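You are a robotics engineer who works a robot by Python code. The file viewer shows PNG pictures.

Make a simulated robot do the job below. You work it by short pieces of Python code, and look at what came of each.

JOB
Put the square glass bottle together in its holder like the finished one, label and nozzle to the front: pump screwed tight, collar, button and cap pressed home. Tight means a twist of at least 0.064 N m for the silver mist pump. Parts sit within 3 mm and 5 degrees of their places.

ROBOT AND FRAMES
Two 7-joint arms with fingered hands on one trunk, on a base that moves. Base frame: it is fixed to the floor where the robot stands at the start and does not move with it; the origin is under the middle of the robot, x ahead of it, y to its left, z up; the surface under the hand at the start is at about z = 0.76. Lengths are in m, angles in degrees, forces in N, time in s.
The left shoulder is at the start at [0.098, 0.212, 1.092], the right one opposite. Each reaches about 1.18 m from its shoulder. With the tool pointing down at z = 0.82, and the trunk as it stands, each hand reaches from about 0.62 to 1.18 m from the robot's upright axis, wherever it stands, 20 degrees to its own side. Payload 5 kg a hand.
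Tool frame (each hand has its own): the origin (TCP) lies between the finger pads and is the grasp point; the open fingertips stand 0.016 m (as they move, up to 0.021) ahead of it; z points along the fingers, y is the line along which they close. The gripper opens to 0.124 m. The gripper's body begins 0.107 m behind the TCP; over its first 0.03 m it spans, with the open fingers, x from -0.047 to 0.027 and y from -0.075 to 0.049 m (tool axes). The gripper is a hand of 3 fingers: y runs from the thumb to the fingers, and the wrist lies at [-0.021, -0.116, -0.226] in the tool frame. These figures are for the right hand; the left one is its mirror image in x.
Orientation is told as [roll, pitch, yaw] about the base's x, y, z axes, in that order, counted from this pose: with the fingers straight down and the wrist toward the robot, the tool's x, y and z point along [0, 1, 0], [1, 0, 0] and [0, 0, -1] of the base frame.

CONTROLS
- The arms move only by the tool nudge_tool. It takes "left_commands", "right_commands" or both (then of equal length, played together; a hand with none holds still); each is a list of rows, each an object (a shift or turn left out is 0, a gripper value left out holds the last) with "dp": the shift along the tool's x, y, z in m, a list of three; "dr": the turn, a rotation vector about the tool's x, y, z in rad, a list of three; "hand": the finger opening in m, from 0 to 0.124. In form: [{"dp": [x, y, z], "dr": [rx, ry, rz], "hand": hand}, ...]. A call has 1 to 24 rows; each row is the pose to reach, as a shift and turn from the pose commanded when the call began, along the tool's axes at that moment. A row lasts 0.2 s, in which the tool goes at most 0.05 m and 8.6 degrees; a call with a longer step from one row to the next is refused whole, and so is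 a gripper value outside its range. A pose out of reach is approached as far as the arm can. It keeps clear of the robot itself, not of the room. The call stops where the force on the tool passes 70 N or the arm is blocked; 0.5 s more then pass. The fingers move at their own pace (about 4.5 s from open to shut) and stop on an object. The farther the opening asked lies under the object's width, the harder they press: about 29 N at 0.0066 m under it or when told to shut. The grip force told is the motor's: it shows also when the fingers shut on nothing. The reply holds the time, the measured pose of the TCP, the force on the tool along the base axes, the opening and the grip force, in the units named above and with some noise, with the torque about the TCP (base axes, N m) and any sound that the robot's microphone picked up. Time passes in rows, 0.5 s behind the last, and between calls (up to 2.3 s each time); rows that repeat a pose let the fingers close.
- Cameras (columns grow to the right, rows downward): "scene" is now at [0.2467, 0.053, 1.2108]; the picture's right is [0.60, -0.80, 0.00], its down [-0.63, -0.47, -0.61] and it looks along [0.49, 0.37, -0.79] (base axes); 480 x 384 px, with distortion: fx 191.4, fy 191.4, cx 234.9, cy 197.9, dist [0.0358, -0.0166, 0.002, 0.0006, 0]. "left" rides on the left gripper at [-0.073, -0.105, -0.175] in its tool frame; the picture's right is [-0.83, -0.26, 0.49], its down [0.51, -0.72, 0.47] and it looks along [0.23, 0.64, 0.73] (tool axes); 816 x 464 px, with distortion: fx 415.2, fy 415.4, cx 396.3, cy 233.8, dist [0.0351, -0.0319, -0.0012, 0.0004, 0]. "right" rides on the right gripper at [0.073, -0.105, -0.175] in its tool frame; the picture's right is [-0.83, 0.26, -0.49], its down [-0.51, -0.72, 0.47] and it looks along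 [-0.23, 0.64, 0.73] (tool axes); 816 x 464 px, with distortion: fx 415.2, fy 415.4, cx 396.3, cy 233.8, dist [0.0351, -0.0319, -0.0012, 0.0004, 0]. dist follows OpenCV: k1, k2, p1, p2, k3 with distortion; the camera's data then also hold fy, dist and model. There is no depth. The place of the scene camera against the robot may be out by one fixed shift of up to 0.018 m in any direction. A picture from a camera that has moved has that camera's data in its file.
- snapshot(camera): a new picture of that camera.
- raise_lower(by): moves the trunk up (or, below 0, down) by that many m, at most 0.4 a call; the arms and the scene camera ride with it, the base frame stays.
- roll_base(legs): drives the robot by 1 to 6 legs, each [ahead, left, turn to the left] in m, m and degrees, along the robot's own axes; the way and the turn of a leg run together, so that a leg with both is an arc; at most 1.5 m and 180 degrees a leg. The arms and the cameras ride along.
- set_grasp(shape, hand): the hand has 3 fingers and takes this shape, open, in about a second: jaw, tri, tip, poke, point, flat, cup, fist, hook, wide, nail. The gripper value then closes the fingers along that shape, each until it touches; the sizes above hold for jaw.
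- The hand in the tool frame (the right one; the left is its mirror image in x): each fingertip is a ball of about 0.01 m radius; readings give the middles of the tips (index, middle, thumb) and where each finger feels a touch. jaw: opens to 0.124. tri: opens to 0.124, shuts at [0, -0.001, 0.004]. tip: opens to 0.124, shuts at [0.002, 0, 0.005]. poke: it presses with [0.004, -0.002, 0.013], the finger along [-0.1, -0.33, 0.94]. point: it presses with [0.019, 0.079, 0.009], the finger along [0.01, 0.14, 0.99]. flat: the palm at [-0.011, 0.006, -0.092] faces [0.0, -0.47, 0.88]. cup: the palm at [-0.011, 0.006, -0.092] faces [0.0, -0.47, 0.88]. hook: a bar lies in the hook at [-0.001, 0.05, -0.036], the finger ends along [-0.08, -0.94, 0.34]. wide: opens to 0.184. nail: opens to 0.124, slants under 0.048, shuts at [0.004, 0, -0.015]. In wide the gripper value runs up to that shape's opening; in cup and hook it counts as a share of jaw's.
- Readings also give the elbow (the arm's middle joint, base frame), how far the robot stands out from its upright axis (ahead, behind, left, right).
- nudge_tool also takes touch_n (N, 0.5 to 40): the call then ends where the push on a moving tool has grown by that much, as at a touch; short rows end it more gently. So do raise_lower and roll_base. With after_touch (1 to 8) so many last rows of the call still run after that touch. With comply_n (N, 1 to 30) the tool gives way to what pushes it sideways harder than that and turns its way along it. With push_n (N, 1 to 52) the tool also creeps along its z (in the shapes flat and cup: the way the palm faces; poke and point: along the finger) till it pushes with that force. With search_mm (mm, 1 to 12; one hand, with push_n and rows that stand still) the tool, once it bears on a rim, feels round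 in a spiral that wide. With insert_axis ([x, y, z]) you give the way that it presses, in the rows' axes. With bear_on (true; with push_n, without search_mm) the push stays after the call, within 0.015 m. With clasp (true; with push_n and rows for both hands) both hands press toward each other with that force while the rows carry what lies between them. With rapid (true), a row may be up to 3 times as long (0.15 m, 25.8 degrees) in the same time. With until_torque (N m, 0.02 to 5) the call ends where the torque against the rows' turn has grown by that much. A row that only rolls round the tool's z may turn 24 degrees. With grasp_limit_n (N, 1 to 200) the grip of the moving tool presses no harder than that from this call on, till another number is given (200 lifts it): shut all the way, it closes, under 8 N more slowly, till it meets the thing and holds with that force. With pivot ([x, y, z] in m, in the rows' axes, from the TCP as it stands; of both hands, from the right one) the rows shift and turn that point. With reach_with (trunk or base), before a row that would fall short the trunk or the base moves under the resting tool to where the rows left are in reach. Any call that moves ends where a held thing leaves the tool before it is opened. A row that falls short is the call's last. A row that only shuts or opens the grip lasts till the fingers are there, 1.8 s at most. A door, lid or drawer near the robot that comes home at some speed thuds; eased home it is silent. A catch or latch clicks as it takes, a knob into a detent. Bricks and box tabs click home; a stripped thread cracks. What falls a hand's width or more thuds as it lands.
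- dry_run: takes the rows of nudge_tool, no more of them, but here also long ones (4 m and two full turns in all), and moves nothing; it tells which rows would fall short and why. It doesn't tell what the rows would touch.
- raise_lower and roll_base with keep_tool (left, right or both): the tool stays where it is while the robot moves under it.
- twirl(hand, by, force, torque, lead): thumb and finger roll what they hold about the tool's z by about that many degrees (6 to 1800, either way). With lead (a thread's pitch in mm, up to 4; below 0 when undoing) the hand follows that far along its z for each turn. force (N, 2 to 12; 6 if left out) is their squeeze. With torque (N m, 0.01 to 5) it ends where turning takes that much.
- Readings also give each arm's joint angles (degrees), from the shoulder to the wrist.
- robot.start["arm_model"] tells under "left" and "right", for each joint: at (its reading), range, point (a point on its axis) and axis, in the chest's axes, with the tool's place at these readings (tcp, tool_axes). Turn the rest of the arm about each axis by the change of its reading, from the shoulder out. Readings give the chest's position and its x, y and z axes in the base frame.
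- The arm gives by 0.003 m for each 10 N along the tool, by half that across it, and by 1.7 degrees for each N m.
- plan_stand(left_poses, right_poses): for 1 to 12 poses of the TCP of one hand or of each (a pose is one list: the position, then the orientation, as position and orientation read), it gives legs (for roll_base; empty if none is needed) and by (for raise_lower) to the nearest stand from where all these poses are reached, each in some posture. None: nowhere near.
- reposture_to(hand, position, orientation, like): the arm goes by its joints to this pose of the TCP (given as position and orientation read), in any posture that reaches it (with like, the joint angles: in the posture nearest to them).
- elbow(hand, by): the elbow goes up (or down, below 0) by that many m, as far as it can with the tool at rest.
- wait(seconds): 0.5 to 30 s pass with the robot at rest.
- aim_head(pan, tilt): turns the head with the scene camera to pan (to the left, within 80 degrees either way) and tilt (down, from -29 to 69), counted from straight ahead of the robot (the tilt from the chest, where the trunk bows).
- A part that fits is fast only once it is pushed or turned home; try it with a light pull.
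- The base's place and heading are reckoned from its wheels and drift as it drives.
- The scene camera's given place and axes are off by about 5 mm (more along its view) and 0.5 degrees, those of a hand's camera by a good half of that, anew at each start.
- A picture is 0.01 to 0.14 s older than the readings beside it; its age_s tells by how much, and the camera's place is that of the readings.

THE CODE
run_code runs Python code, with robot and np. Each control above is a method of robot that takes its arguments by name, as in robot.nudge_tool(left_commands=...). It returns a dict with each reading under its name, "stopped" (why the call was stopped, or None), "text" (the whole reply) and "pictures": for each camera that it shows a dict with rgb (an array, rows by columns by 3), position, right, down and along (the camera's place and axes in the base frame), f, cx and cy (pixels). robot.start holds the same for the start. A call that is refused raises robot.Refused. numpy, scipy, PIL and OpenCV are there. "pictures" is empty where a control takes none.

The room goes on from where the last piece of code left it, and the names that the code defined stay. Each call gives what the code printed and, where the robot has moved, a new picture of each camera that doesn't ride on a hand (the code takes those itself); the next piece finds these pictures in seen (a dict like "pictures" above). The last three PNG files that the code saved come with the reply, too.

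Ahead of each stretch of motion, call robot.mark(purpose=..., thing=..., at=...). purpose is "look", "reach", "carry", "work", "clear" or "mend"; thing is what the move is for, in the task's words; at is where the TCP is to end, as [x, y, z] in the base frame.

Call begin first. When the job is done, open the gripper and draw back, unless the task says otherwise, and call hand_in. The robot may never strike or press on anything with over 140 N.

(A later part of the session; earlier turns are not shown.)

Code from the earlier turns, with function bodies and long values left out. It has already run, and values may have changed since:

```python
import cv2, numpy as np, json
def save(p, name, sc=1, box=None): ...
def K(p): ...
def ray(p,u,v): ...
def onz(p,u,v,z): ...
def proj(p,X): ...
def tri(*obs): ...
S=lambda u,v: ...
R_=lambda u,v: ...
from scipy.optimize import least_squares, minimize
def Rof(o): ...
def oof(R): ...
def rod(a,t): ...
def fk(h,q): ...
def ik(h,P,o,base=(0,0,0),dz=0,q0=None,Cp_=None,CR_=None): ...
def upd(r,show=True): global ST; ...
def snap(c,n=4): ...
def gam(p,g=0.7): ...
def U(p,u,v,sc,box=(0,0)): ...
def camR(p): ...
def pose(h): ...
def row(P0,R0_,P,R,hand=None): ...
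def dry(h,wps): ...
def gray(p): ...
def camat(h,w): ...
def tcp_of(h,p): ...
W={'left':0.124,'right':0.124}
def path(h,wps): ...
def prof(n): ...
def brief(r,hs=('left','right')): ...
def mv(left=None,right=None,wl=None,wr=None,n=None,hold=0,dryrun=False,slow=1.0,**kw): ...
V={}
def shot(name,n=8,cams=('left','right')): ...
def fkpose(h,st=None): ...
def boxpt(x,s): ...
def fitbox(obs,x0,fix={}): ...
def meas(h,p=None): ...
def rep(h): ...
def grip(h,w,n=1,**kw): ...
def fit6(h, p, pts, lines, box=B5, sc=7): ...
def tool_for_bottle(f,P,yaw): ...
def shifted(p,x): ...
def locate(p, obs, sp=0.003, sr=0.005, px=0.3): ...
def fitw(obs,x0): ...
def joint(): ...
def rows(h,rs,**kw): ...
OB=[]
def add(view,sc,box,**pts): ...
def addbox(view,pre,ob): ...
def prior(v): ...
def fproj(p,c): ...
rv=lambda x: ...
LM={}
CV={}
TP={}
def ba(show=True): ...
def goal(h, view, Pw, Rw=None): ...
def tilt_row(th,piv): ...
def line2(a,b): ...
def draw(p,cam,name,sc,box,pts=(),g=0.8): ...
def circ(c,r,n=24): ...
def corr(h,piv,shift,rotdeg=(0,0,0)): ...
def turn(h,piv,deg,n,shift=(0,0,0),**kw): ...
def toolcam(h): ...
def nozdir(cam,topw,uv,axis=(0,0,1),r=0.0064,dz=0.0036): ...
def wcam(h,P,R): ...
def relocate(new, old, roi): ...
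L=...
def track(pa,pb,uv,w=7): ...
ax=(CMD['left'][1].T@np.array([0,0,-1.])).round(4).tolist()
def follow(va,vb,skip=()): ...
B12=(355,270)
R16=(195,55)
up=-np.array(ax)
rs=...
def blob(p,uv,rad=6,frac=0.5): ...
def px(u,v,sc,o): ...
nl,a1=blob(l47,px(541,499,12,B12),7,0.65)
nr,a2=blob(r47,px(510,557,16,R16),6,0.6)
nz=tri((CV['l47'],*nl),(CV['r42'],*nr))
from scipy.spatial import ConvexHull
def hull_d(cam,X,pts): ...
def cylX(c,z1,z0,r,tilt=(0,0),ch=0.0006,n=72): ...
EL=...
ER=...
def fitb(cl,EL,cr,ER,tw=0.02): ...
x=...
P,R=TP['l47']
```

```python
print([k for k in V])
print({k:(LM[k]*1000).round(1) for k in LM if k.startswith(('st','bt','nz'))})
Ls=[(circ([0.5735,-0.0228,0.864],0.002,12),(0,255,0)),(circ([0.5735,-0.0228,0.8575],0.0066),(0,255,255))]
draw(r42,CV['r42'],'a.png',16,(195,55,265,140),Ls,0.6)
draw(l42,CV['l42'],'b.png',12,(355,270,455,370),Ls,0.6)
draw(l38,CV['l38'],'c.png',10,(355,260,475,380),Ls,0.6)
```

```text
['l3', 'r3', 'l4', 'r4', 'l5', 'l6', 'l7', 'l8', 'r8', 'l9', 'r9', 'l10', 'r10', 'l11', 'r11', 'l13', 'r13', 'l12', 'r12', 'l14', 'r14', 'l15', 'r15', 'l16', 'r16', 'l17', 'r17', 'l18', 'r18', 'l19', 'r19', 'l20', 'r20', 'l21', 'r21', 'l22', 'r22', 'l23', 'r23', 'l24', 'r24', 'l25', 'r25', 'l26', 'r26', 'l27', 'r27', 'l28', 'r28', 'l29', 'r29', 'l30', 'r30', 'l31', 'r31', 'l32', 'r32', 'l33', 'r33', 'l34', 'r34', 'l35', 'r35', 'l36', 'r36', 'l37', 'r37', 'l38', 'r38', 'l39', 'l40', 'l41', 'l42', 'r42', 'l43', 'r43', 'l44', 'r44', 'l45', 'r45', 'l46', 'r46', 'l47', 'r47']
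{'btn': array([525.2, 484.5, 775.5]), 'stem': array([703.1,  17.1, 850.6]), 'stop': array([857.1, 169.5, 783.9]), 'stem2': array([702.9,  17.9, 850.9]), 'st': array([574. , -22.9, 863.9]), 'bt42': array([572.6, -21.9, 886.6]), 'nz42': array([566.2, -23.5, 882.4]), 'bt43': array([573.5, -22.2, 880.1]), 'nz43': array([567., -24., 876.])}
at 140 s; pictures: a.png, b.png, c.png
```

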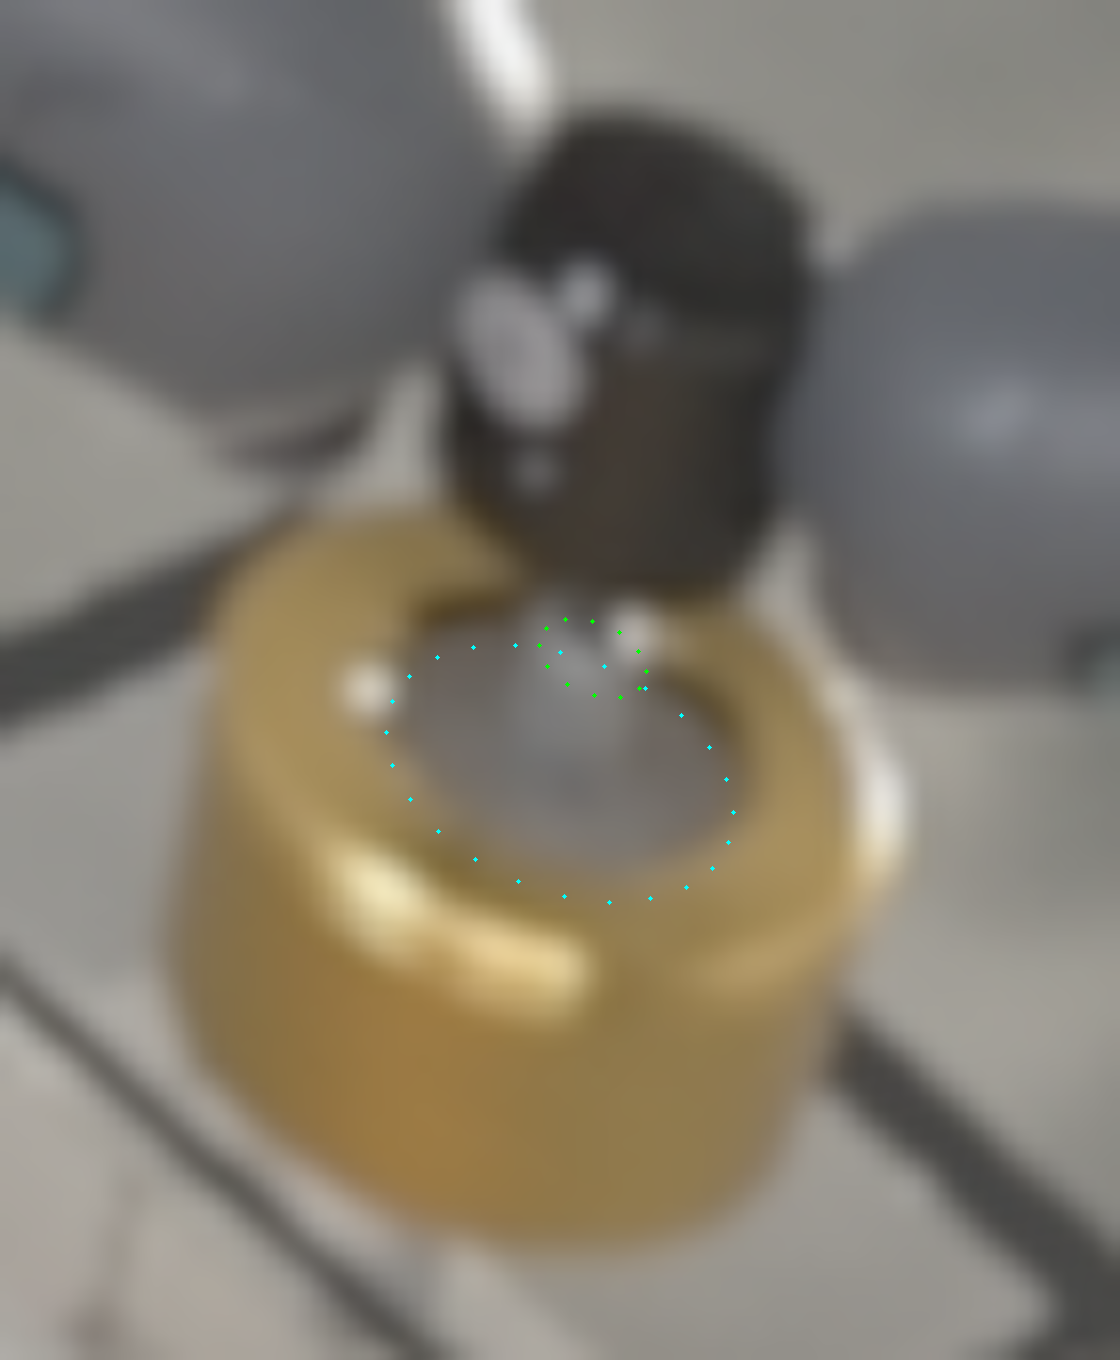

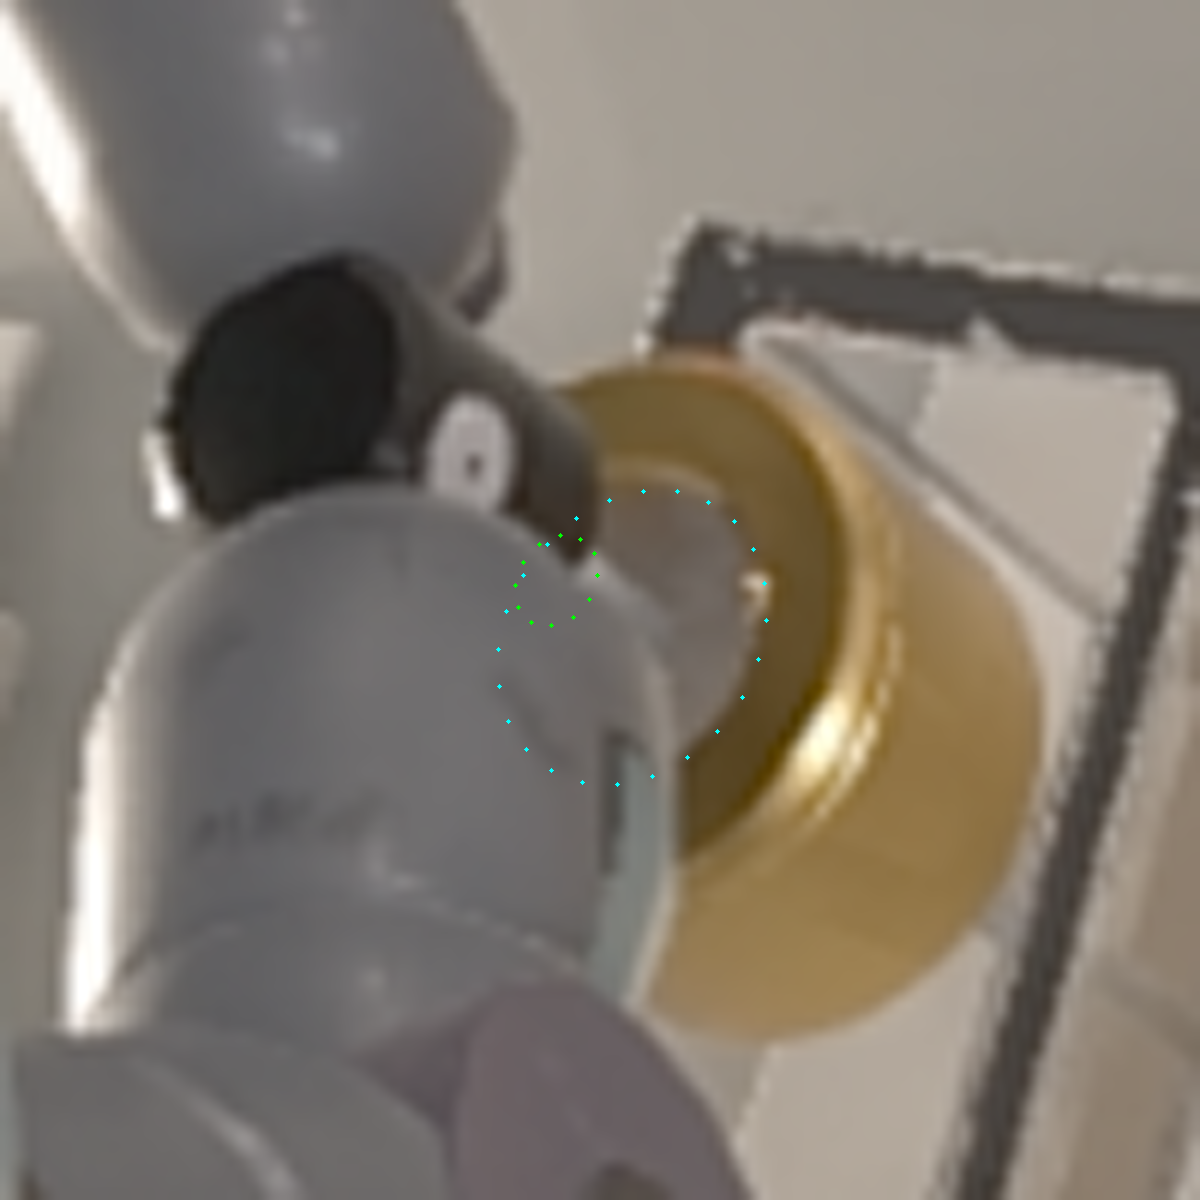

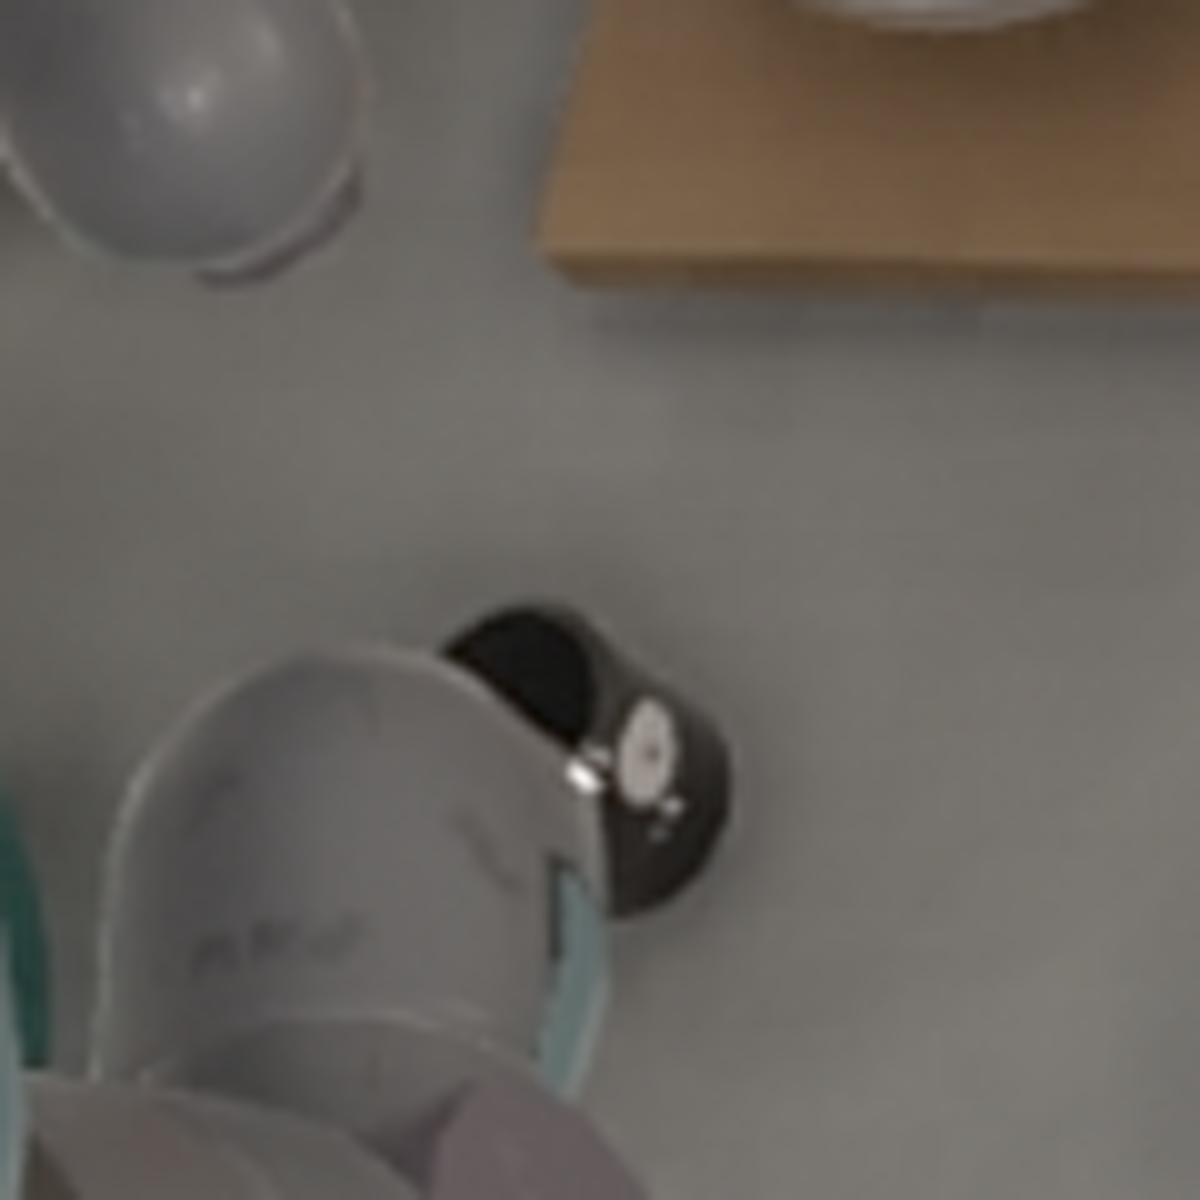

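```python
rs=[{'dp':[-0.001,-0.0003,0.0004]},{'dp':[-0.001,-0.0003,0.0004],'hand':0.0}]
r=rows('left',rs,grasp_limit_n=6);W['left']=0.0
shot('48')
follow('l47','l48');ba(False);print(TP['l48'][0],oof(TP['l48'][1]))
Lb=[(cylX(x[:2],x[2],x[3],x[4],x[5:7],n=24)[48:],(0,255,0))]
draw(l48,CV['l48'],'b.png',20,(365,285,425,335),Lb,0.5)
draw(r48,CV['r42'],'a.png',24,(212,68,256,112),Lb,0.5)
nl,a1=blob(l48,px(530,499,12,B12),7,0.65);nr,a2=blob(r48,px(510,557,16,R16),6,0.6);print(nl,a1,nr,a2)
nz2=tri((CV['l48'],*nl),(CV['r42'],*nr));print((nz2[0]-nz[0])*1000)
```

```text
t 141.4 stopped: None
   left_position: [0.5771, -0.0197, 0.8585]
   left_orientation: [-0.3, -2.7, -36.6]
   left_force: [-0.7, 0.6, 0.6]
   left_moment: [-0.03, -0.01, -0.07]
   left_width: 0.0091
   left_grip_force: 6.0
   left_shape: nail
   left_fingertips: [[-0.0062, 0.0146, -0.0148], [0.0135, -0.0054, -0.0636], [-0.0023, -0.0145, -0.0168]]
   left_touch: [[-0.0046, 0.006, -0.0154], -, [-0.0036, -0.0062, -0.016]]
   left_joint angles: [-28.6, 139.3, 55.9, 112.8, 70.4, -36.1, 50.3]
   left_elbow: [0.2919, 0.4357, 1.2394]
   left joints allow a turn about the tool's z of: [10.0, -60.0]
left meas [ 0.5772 -0.0192  0.8592] [ -0.31  -2.74 -36.59] minus cmd [0. 0. 0.]
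{'hNRt': [-2.3, -1.4], 'hNRb': [-1.9, -1.7], 'hNLt': [-2.6, -1.8], 'hNLb': [-2.3, -1.2], 'hR': [-1.5, -1.5], 'hL': [-2.1, -1.2], 'b3NRt': [-1.8, -2.0], 'b3FRt': [-2.0, -2.6], 'b3NLt': [-2.7, -2.5]}
HE left [-0.4  0.5  1.7] [-0.14  0.09 -0.15] sd [0.5 0.5 1.5] right [ 3.7 -2.1 -1.4] [-0.04  0.04  0.12] sd [0.7 0.6 1.5] pre [-0.6682  1.5565 -2.9899]
[ 0.5773 -0.0197  0.8586] [ -0.3779  -2.84   -36.5377]
[396.942  308.2937] 41.5625 [227.6405  89.713 ] 38.453125
[ 0.6473 -0.1744 -0.3002]
at 141 s; pictures: scene, b.png, a.png
```

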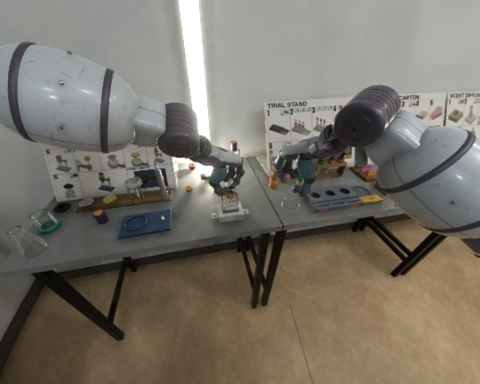

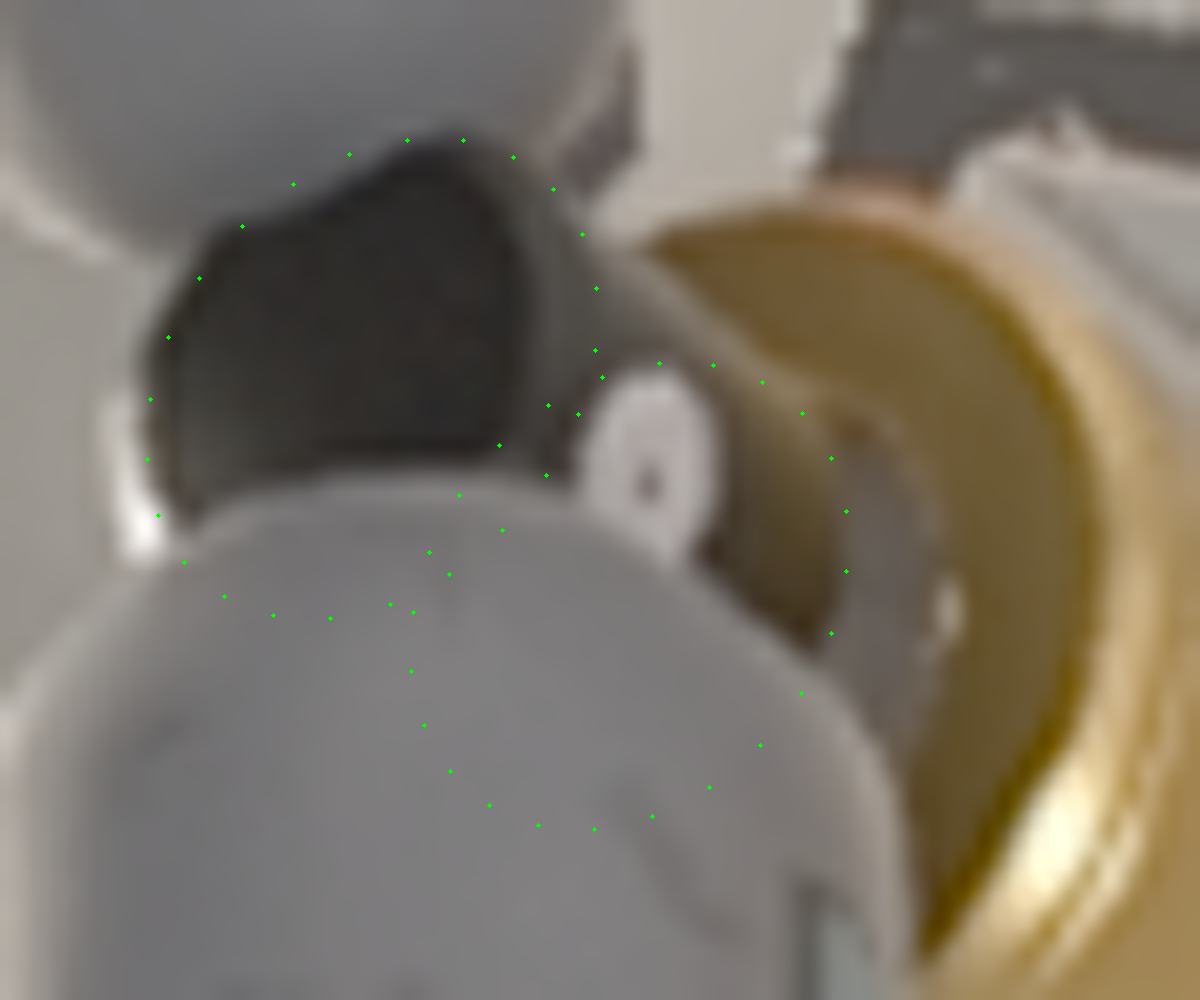

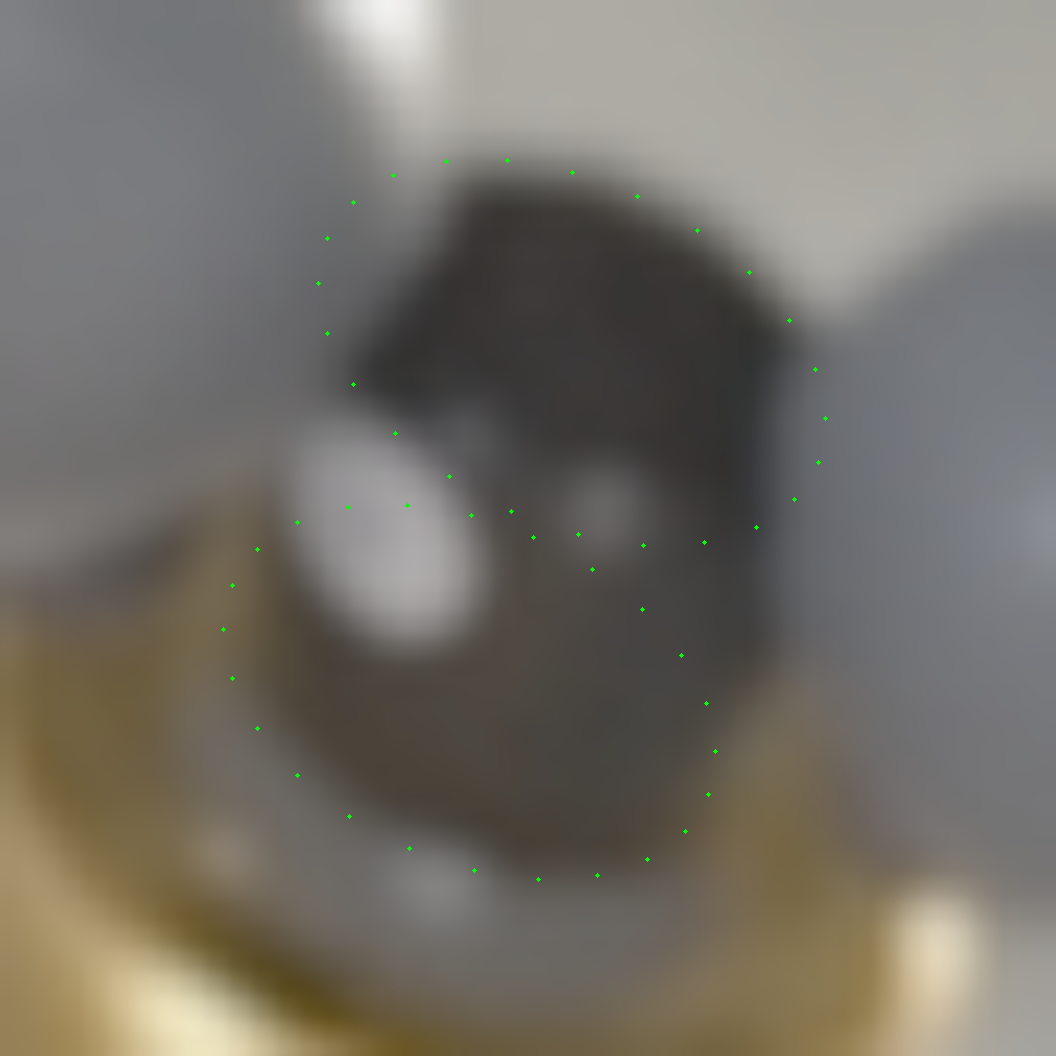

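```python
robot.mark(purpose='work',thing='button',at=[0.577,-0.0195,0.855])
r=rows('left',[{'hand':0.0}]*7,push_n=12,grasp_limit_n=16,insert_axis=ax)
shot('49')
follow('l48','l49');ba(False);print(TP['l49'][0],oof(TP['l49'][1]))
draw(l49,CV['l49'],'b.png',20,(365,285,425,335),Lb,0.5)
draw(r49,CV['r42'],'a.png',16,(195,55,265,140),Lb,0.5)
```

```text
t 143.0 stopped: None
   left_position: [0.5775, -0.0194, 0.8538]
   left_orientation: [-0.5, -3.0, -36.6]
   left_force: [-0.8, 2.2, 8.8]
   left_mean force: [-0.29, 1.57, 7.59]
   left_moment: [-0.04, 0.01, 0.0]
   left_width: 0.0092
   left_grip_force: 15.9
   left_shape: nail
   left_fingertips: [[-0.0064, 0.0135, -0.0147], [0.0128, -0.0021, -0.0712], [-0.0019, -0.0146, -0.0169]]
   left_touch: [[-0.0047, 0.0061, -0.0127], -, [-0.003, -0.0075, -0.0134]]
   left_joint angles: [-29.2, 139.4, 55.8, 112.8, 69.2, -35.6, 51.1]
   left_elbow: [0.2931, 0.4337, 1.2356]
   left joints allow a turn about the tool's z of: [10.0, -60.0]
   heard: snap
left meas [ 0.5771 -0.0199  0.8528] [ -0.49  -3.03 -36.6 ] minus cmd [0. 0. 0.]
{'hNRt': [-3.9, -2.9], 'hNRb': [-3.4, -2.4], 'hNLt': [-4.9, -0.7], 'hNLb': [-4.4, -0.5], 'hR': [-4.0, -2.5], 'hL': [-5.3, -0.4], 'b3NRt': [-5.0, -3.9], 'b3FRt': [-5.7, -3.7], 'b3NLt': [-4.2, -1.8]}
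HE left [-0.4  0.6  1.7] [-0.13  0.09 -0.15] sd [0.5 0.5 1.5] right [ 3.7 -2.1 -1.3] [-0.05  0.03  0.11] sd [0.7 0.6 1.5] pre [-0.6918  1.6033 -3.0334]
[ 0.5771 -0.0201  0.8528] [ -0.5998  -2.9617 -36.6175]
at 143 s; pictures: scene, b.png, a.png
```

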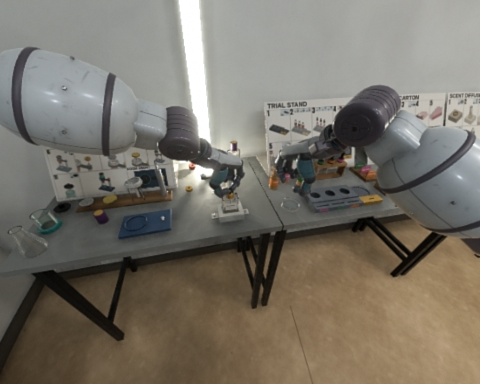

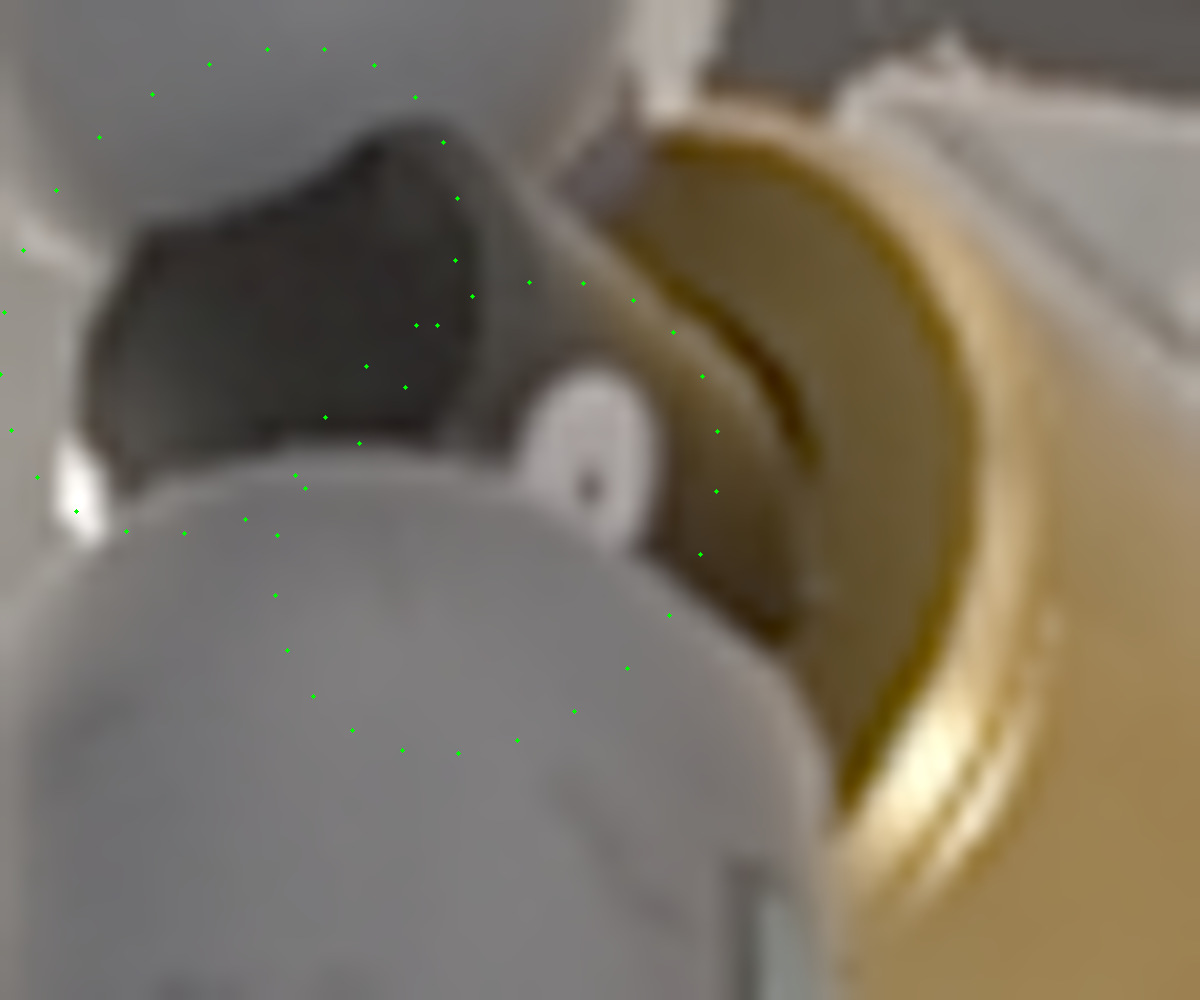

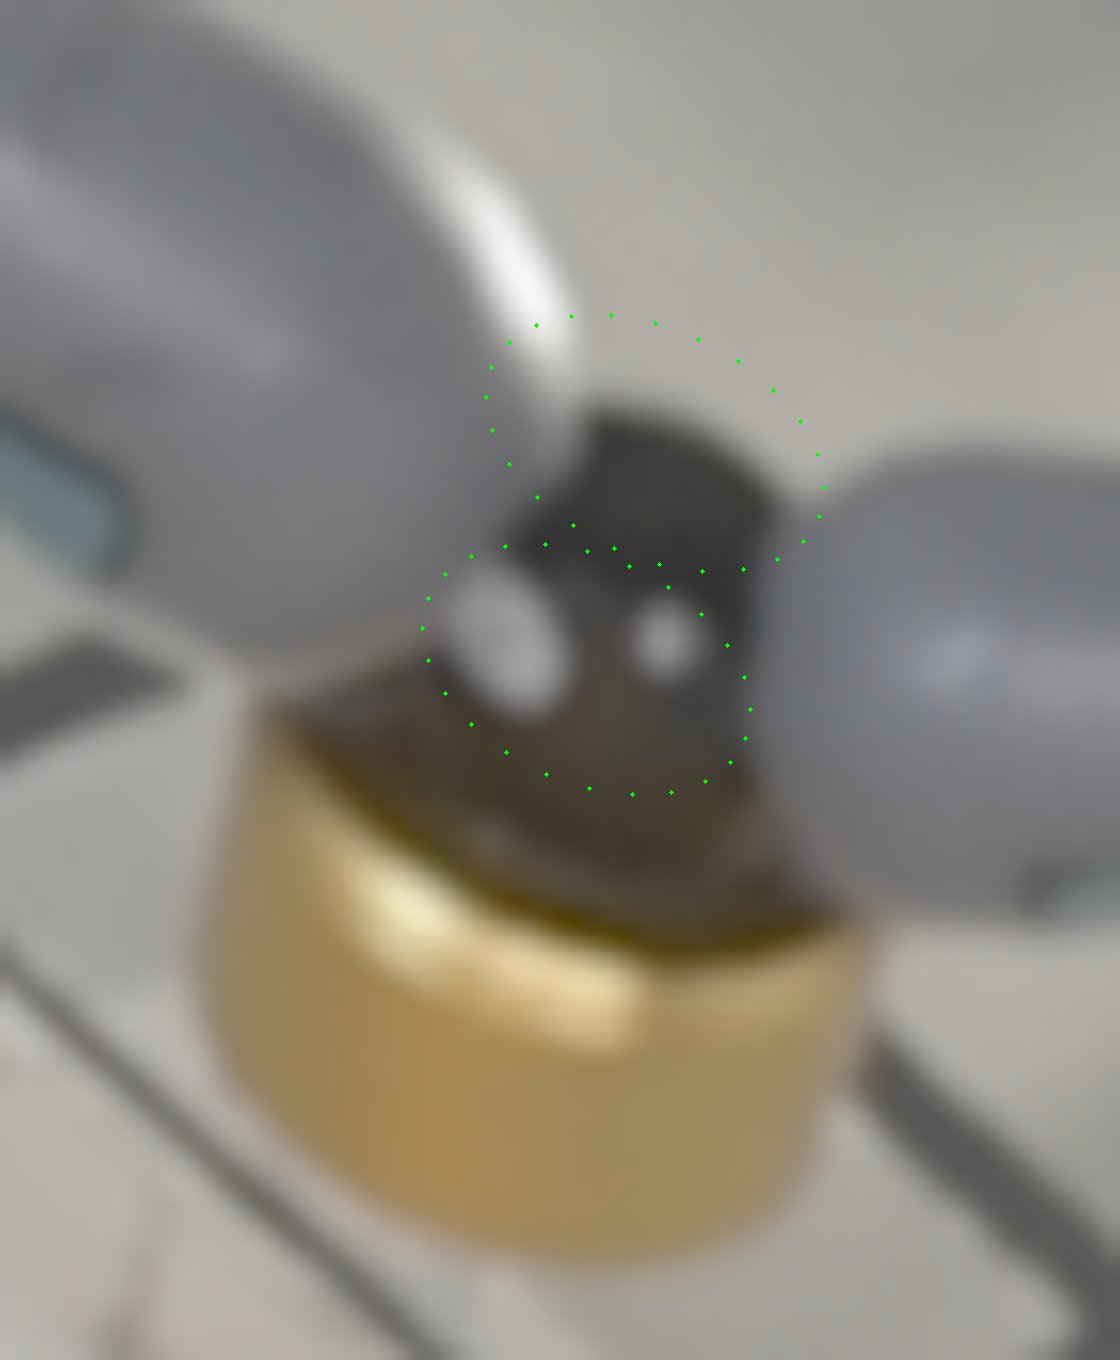

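```python
robot.mark(purpose='work',thing='button',at=[0.577,-0.0198,0.8565])
r=rows('left',[{'dp':(up*d).tolist()} for d in (0.003,0.006,0.0085,0.0085,0.0085)],grasp_limit_n=10)
shot('50')
follow('l48','l50');ba(False);print(TP['l50'][0],oof(TP['l50'][1]))
draw(l50,CV['l50'],'b.png',12,(355,270,455,370),Lb+L[2:],0.5)
draw(r50,CV['r42'],'a.png',16,(195,55,265,140),Lb+L[2:],0.5)
pts=[px(*a,4,(110,20)) for a in [(275,332),(508,535),(628,468),(365,530),(683,655),(885,470)]]
print((track(r47,r49,pts)-pts).round(2));print((track(r47,r50,pts)-pts).round(2))
```

```text
t 144.4 stopped: None
   left_position: [0.578, -0.0201, 0.8554]
   left_orientation: [-0.5, -2.8, -36.6]
   left_force: [0.1, 1.0, -0.3]
   left_mean force: [-0.43, -0.02, 0.11]
   left_moment: [-0.01, 0.01, 0.04]
   left_width: 0.007
   left_grip_force: 10.1
   left_shape: nail
   left_fingertips: [[-0.0058, 0.0132, -0.0139], [0.0128, -0.0021, -0.0712], [-0.0027, -0.0147, -0.0168]]
   left_touch: [[-0.0054, 0.0062, -0.015], -, [-0.0036, -0.0073, -0.0162]]
   left_joint angles: [-28.8, 139.4, 55.7, 112.9, 69.8, -35.8, 50.8]
   left_elbow: [0.2941, 0.4333, 1.2397]
   left joints allow a turn about the tool's z of: [10.0, -60.0]
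left meas [ 0.5776 -0.0198  0.8555] [ -0.42  -2.82 -36.64] minus cmd [0. 0. 0.]
{'hNRt': [-2.6, -2.2], 'hNRb': [-2.2, -1.6], 'hNLt': [-2.9, -0.7], 'hNLb': [-2.9, -0.8], 'hR': [-2.8, -1.8], 'hL': [-3.4, -0.7], 'b3NRt': [-3.5, -3.7], 'b3FRt': [-4.8, -2.0], 'b3NLt': [-0.9, -1.9]}
HE left [-0.4  0.5  1.7] [-0.13  0.09 -0.16] sd [0.5 0.5 1.5] right [ 3.8 -2.1 -1.3] [-0.05  0.02  0.1 ] sd [0.6 0.6 1.5] pre [-0.7098  1.6286 -3.0453]
[ 0.5772 -0.0198  0.8549] [ -0.5134  -2.8558 -36.6836]
[[1.88 0.87]
 [1.44 0.78]
 [1.37 1.01]
 [1.57 0.62]
 [0.56 0.29]
 [0.22 0.35]]
[[ 0.14  1.16]
 [ 1.53  0.36]
 [ 0.36 -0.43]
 [ 1.06  0.96]
 [-0.14 -0.  ]
 [-0.18  0.03]]
at 144 s; pictures: scene, b.png, a.png
```

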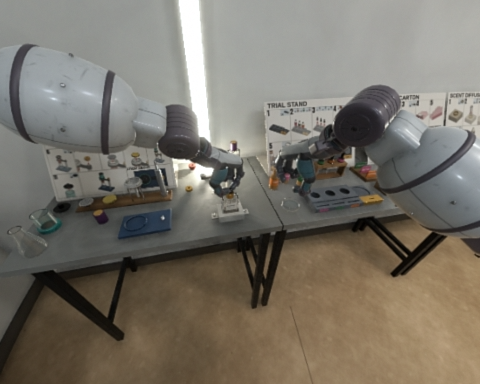

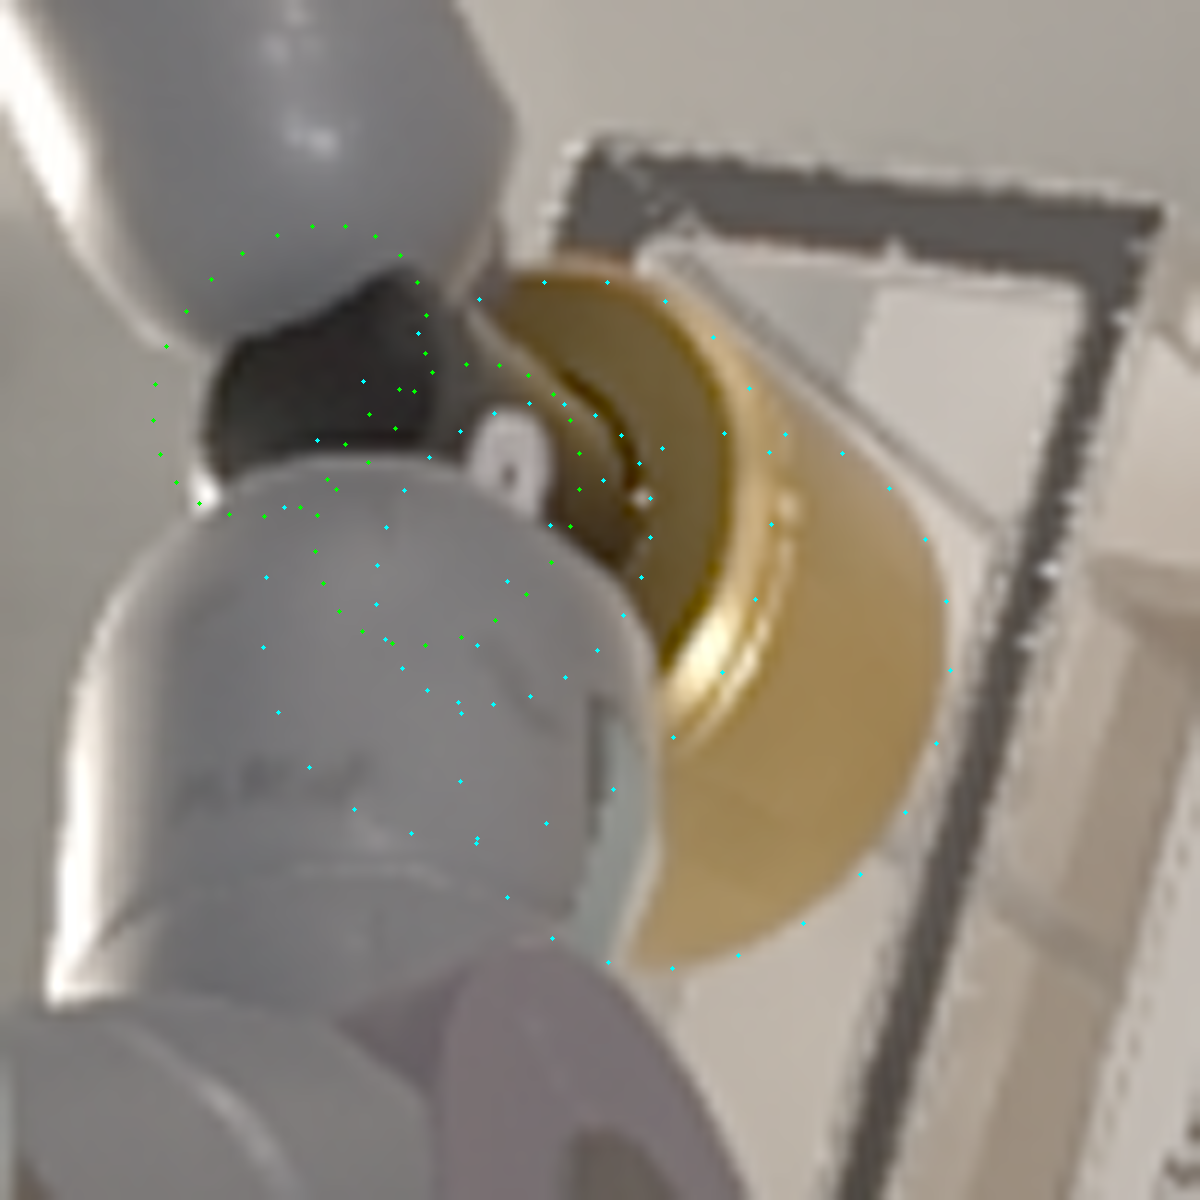

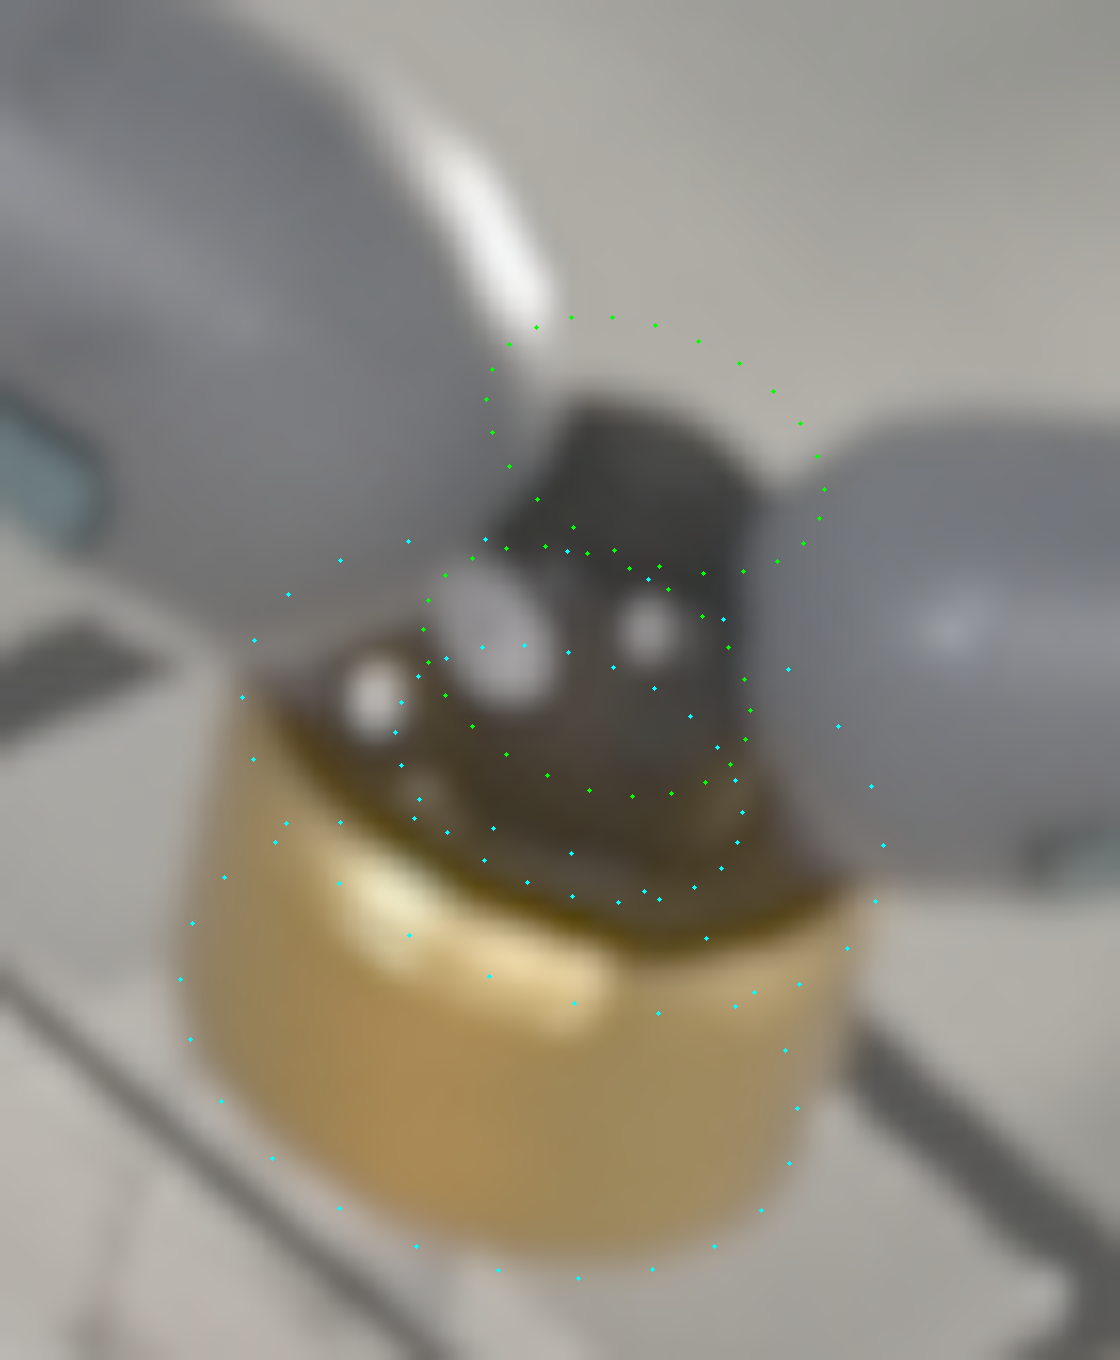

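```python
OB[:]=[o for o in OB if not(o[0] in('l49','l50','l48','l46') and o[1].startswith('b3'))]
ba(False)
for k in ('l29','l30','l31','l38','l39','l40','l41'):
    P,R=prior(k);print(k,P,oof(R).round(1),V[k]['st']['left_joint angles'],V[k]['st']['left_width'])
print({k:(LM[k]*1000).round(1) for k in LM if not k.startswith(('b','h','nz'))})
print([o for o in OB if o[1]=='cap'])
save(gam(l38,0.7),'a.png',1.6);save(gam(l29,0.7),'b.png',1.6);save(gam(l41,0.7),'c.png',1.6)
```

```text
HE left [-0.4  0.5  1.7] [-0.14  0.09 -0.16] sd [0.5 0.5 1.5] right [ 3.8 -2.1 -1.3] [-0.04  0.03  0.11] sd [0.6 0.6 1.5] pre [-0.7015  1.5992 -3.0178]
l29 [0.4522 0.2407 0.9029] [ -0.2  -0.4 -30.3] [0.1, 102.4, 35.6, 128.7, 83.6, -47.9, 23.5] 0.0246
l30 [0.4523 0.2406 0.9028] [ -0.2  -0.3 -30.3] [0.1, 102.5, 35.6, 128.6, 83.6, -48.0, 23.5] 0.0248
l31 [0.4523 0.2407 0.9028] [ -0.2  -0.4 -30.3] [0.1, 102.5, 35.6, 128.6, 83.6, -48.0, 23.5] 0.0248
l38 [0.5267 0.4885 0.7869] [-0.3 -2.4 47.5] [-11.1, 104.3, 29.4, 113.6, 49.4, -68.9, 97.7] 0.0248
l39 [0.5226 0.4895 0.7551] [-0.1 -2.4 52.2] [-15.3, 106.9, 28.9, 112.7, 48.3, -69.1, 105.4] 0.0196
l40 [0.5229 0.4888 0.7543] [-0.1 -2.5 52.1] [-15.4, 106.9, 28.9, 112.7, 48.1, -69.0, 105.6] 0.0095
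l41 [0.5251 0.4884 0.7886] [-0.1 -2.4 52.1] [-11.6, 105.9, 29.4, 113.5, 50.7, -71.7, 102.2] 0.0094
{'cap': array([520.4, 390.2, 799.9]), 'collar': array([618.7, 102.4, 778.9]), 'fin': array([914.5, -15. , 874. ]), 'noz': array([527. , 478.4, 771.8]), 'nut': array([694.6, 147.7, 778. ]), 'peg': array([525.7, 192.3, 785.9]), 'ptop': array([703.1,  17. , 842.7]), 'sFLt': array([716.2,  43.5, 829.3]), 'sL': array([694.2,  49.8, 766.3]), 'sNLt': array([678.4,  33.2, 828.5]), 'sNRt': array([689.8,  -8.8, 828.6]), 'sR': array([711.3, -16. , 767.8]), 'sieve': array([588.1, 481.7, 781.3]), 'stem': array([703. ,  17.2, 850.6]), 'stop': array([857. , 169.6, 783.9]), 'tube': array([702.5,  16.7, 769.5]), 'yel': array([607.6, 409.4, 782.7]), 'sFRt': array([710.9,   4.2, 849.9]), 'ptop2': array([702.7,  17.8, 842.9]), 'stem2': array([702.8,  18.1, 850.9]), 'tube2': array([702.9,  17.9, 768.9]), 'neck': array([573.3, -22.4, 852.3]), 'p22': array([573.7, -23.8, 880.2]), 's22': array([573.8, -23.6, 888.4]), 'p23': array([573.4, -23.2, 860.2]), 's23': array([573.4, -22.9, 868.6]), 'p25': array([573.6, -23.1, 855.9]), 's25': array([573.5, -23. , 864.2]), 'pt': array([570.4, -19.4, 859.3]), 'st': array([573.9, -22.7, 863.9])}
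[('l12', 'cap', 576.6666666666666, 147.11111111111111, 0.35), ('l3', 'cap', 648.0, 232.33333333333334, 0.35), ('l4', 'cap', 601.1666666666666, 323.8333333333333, 0.7), ('l5', 'cap', 579.1666666666666, 271.1666666666667, 0.7), ('l38', 'cap', 581.1666666666666, 417.1666666666667, 0.7)]
at 144 s; pictures: a.png, b.png, c.png
```

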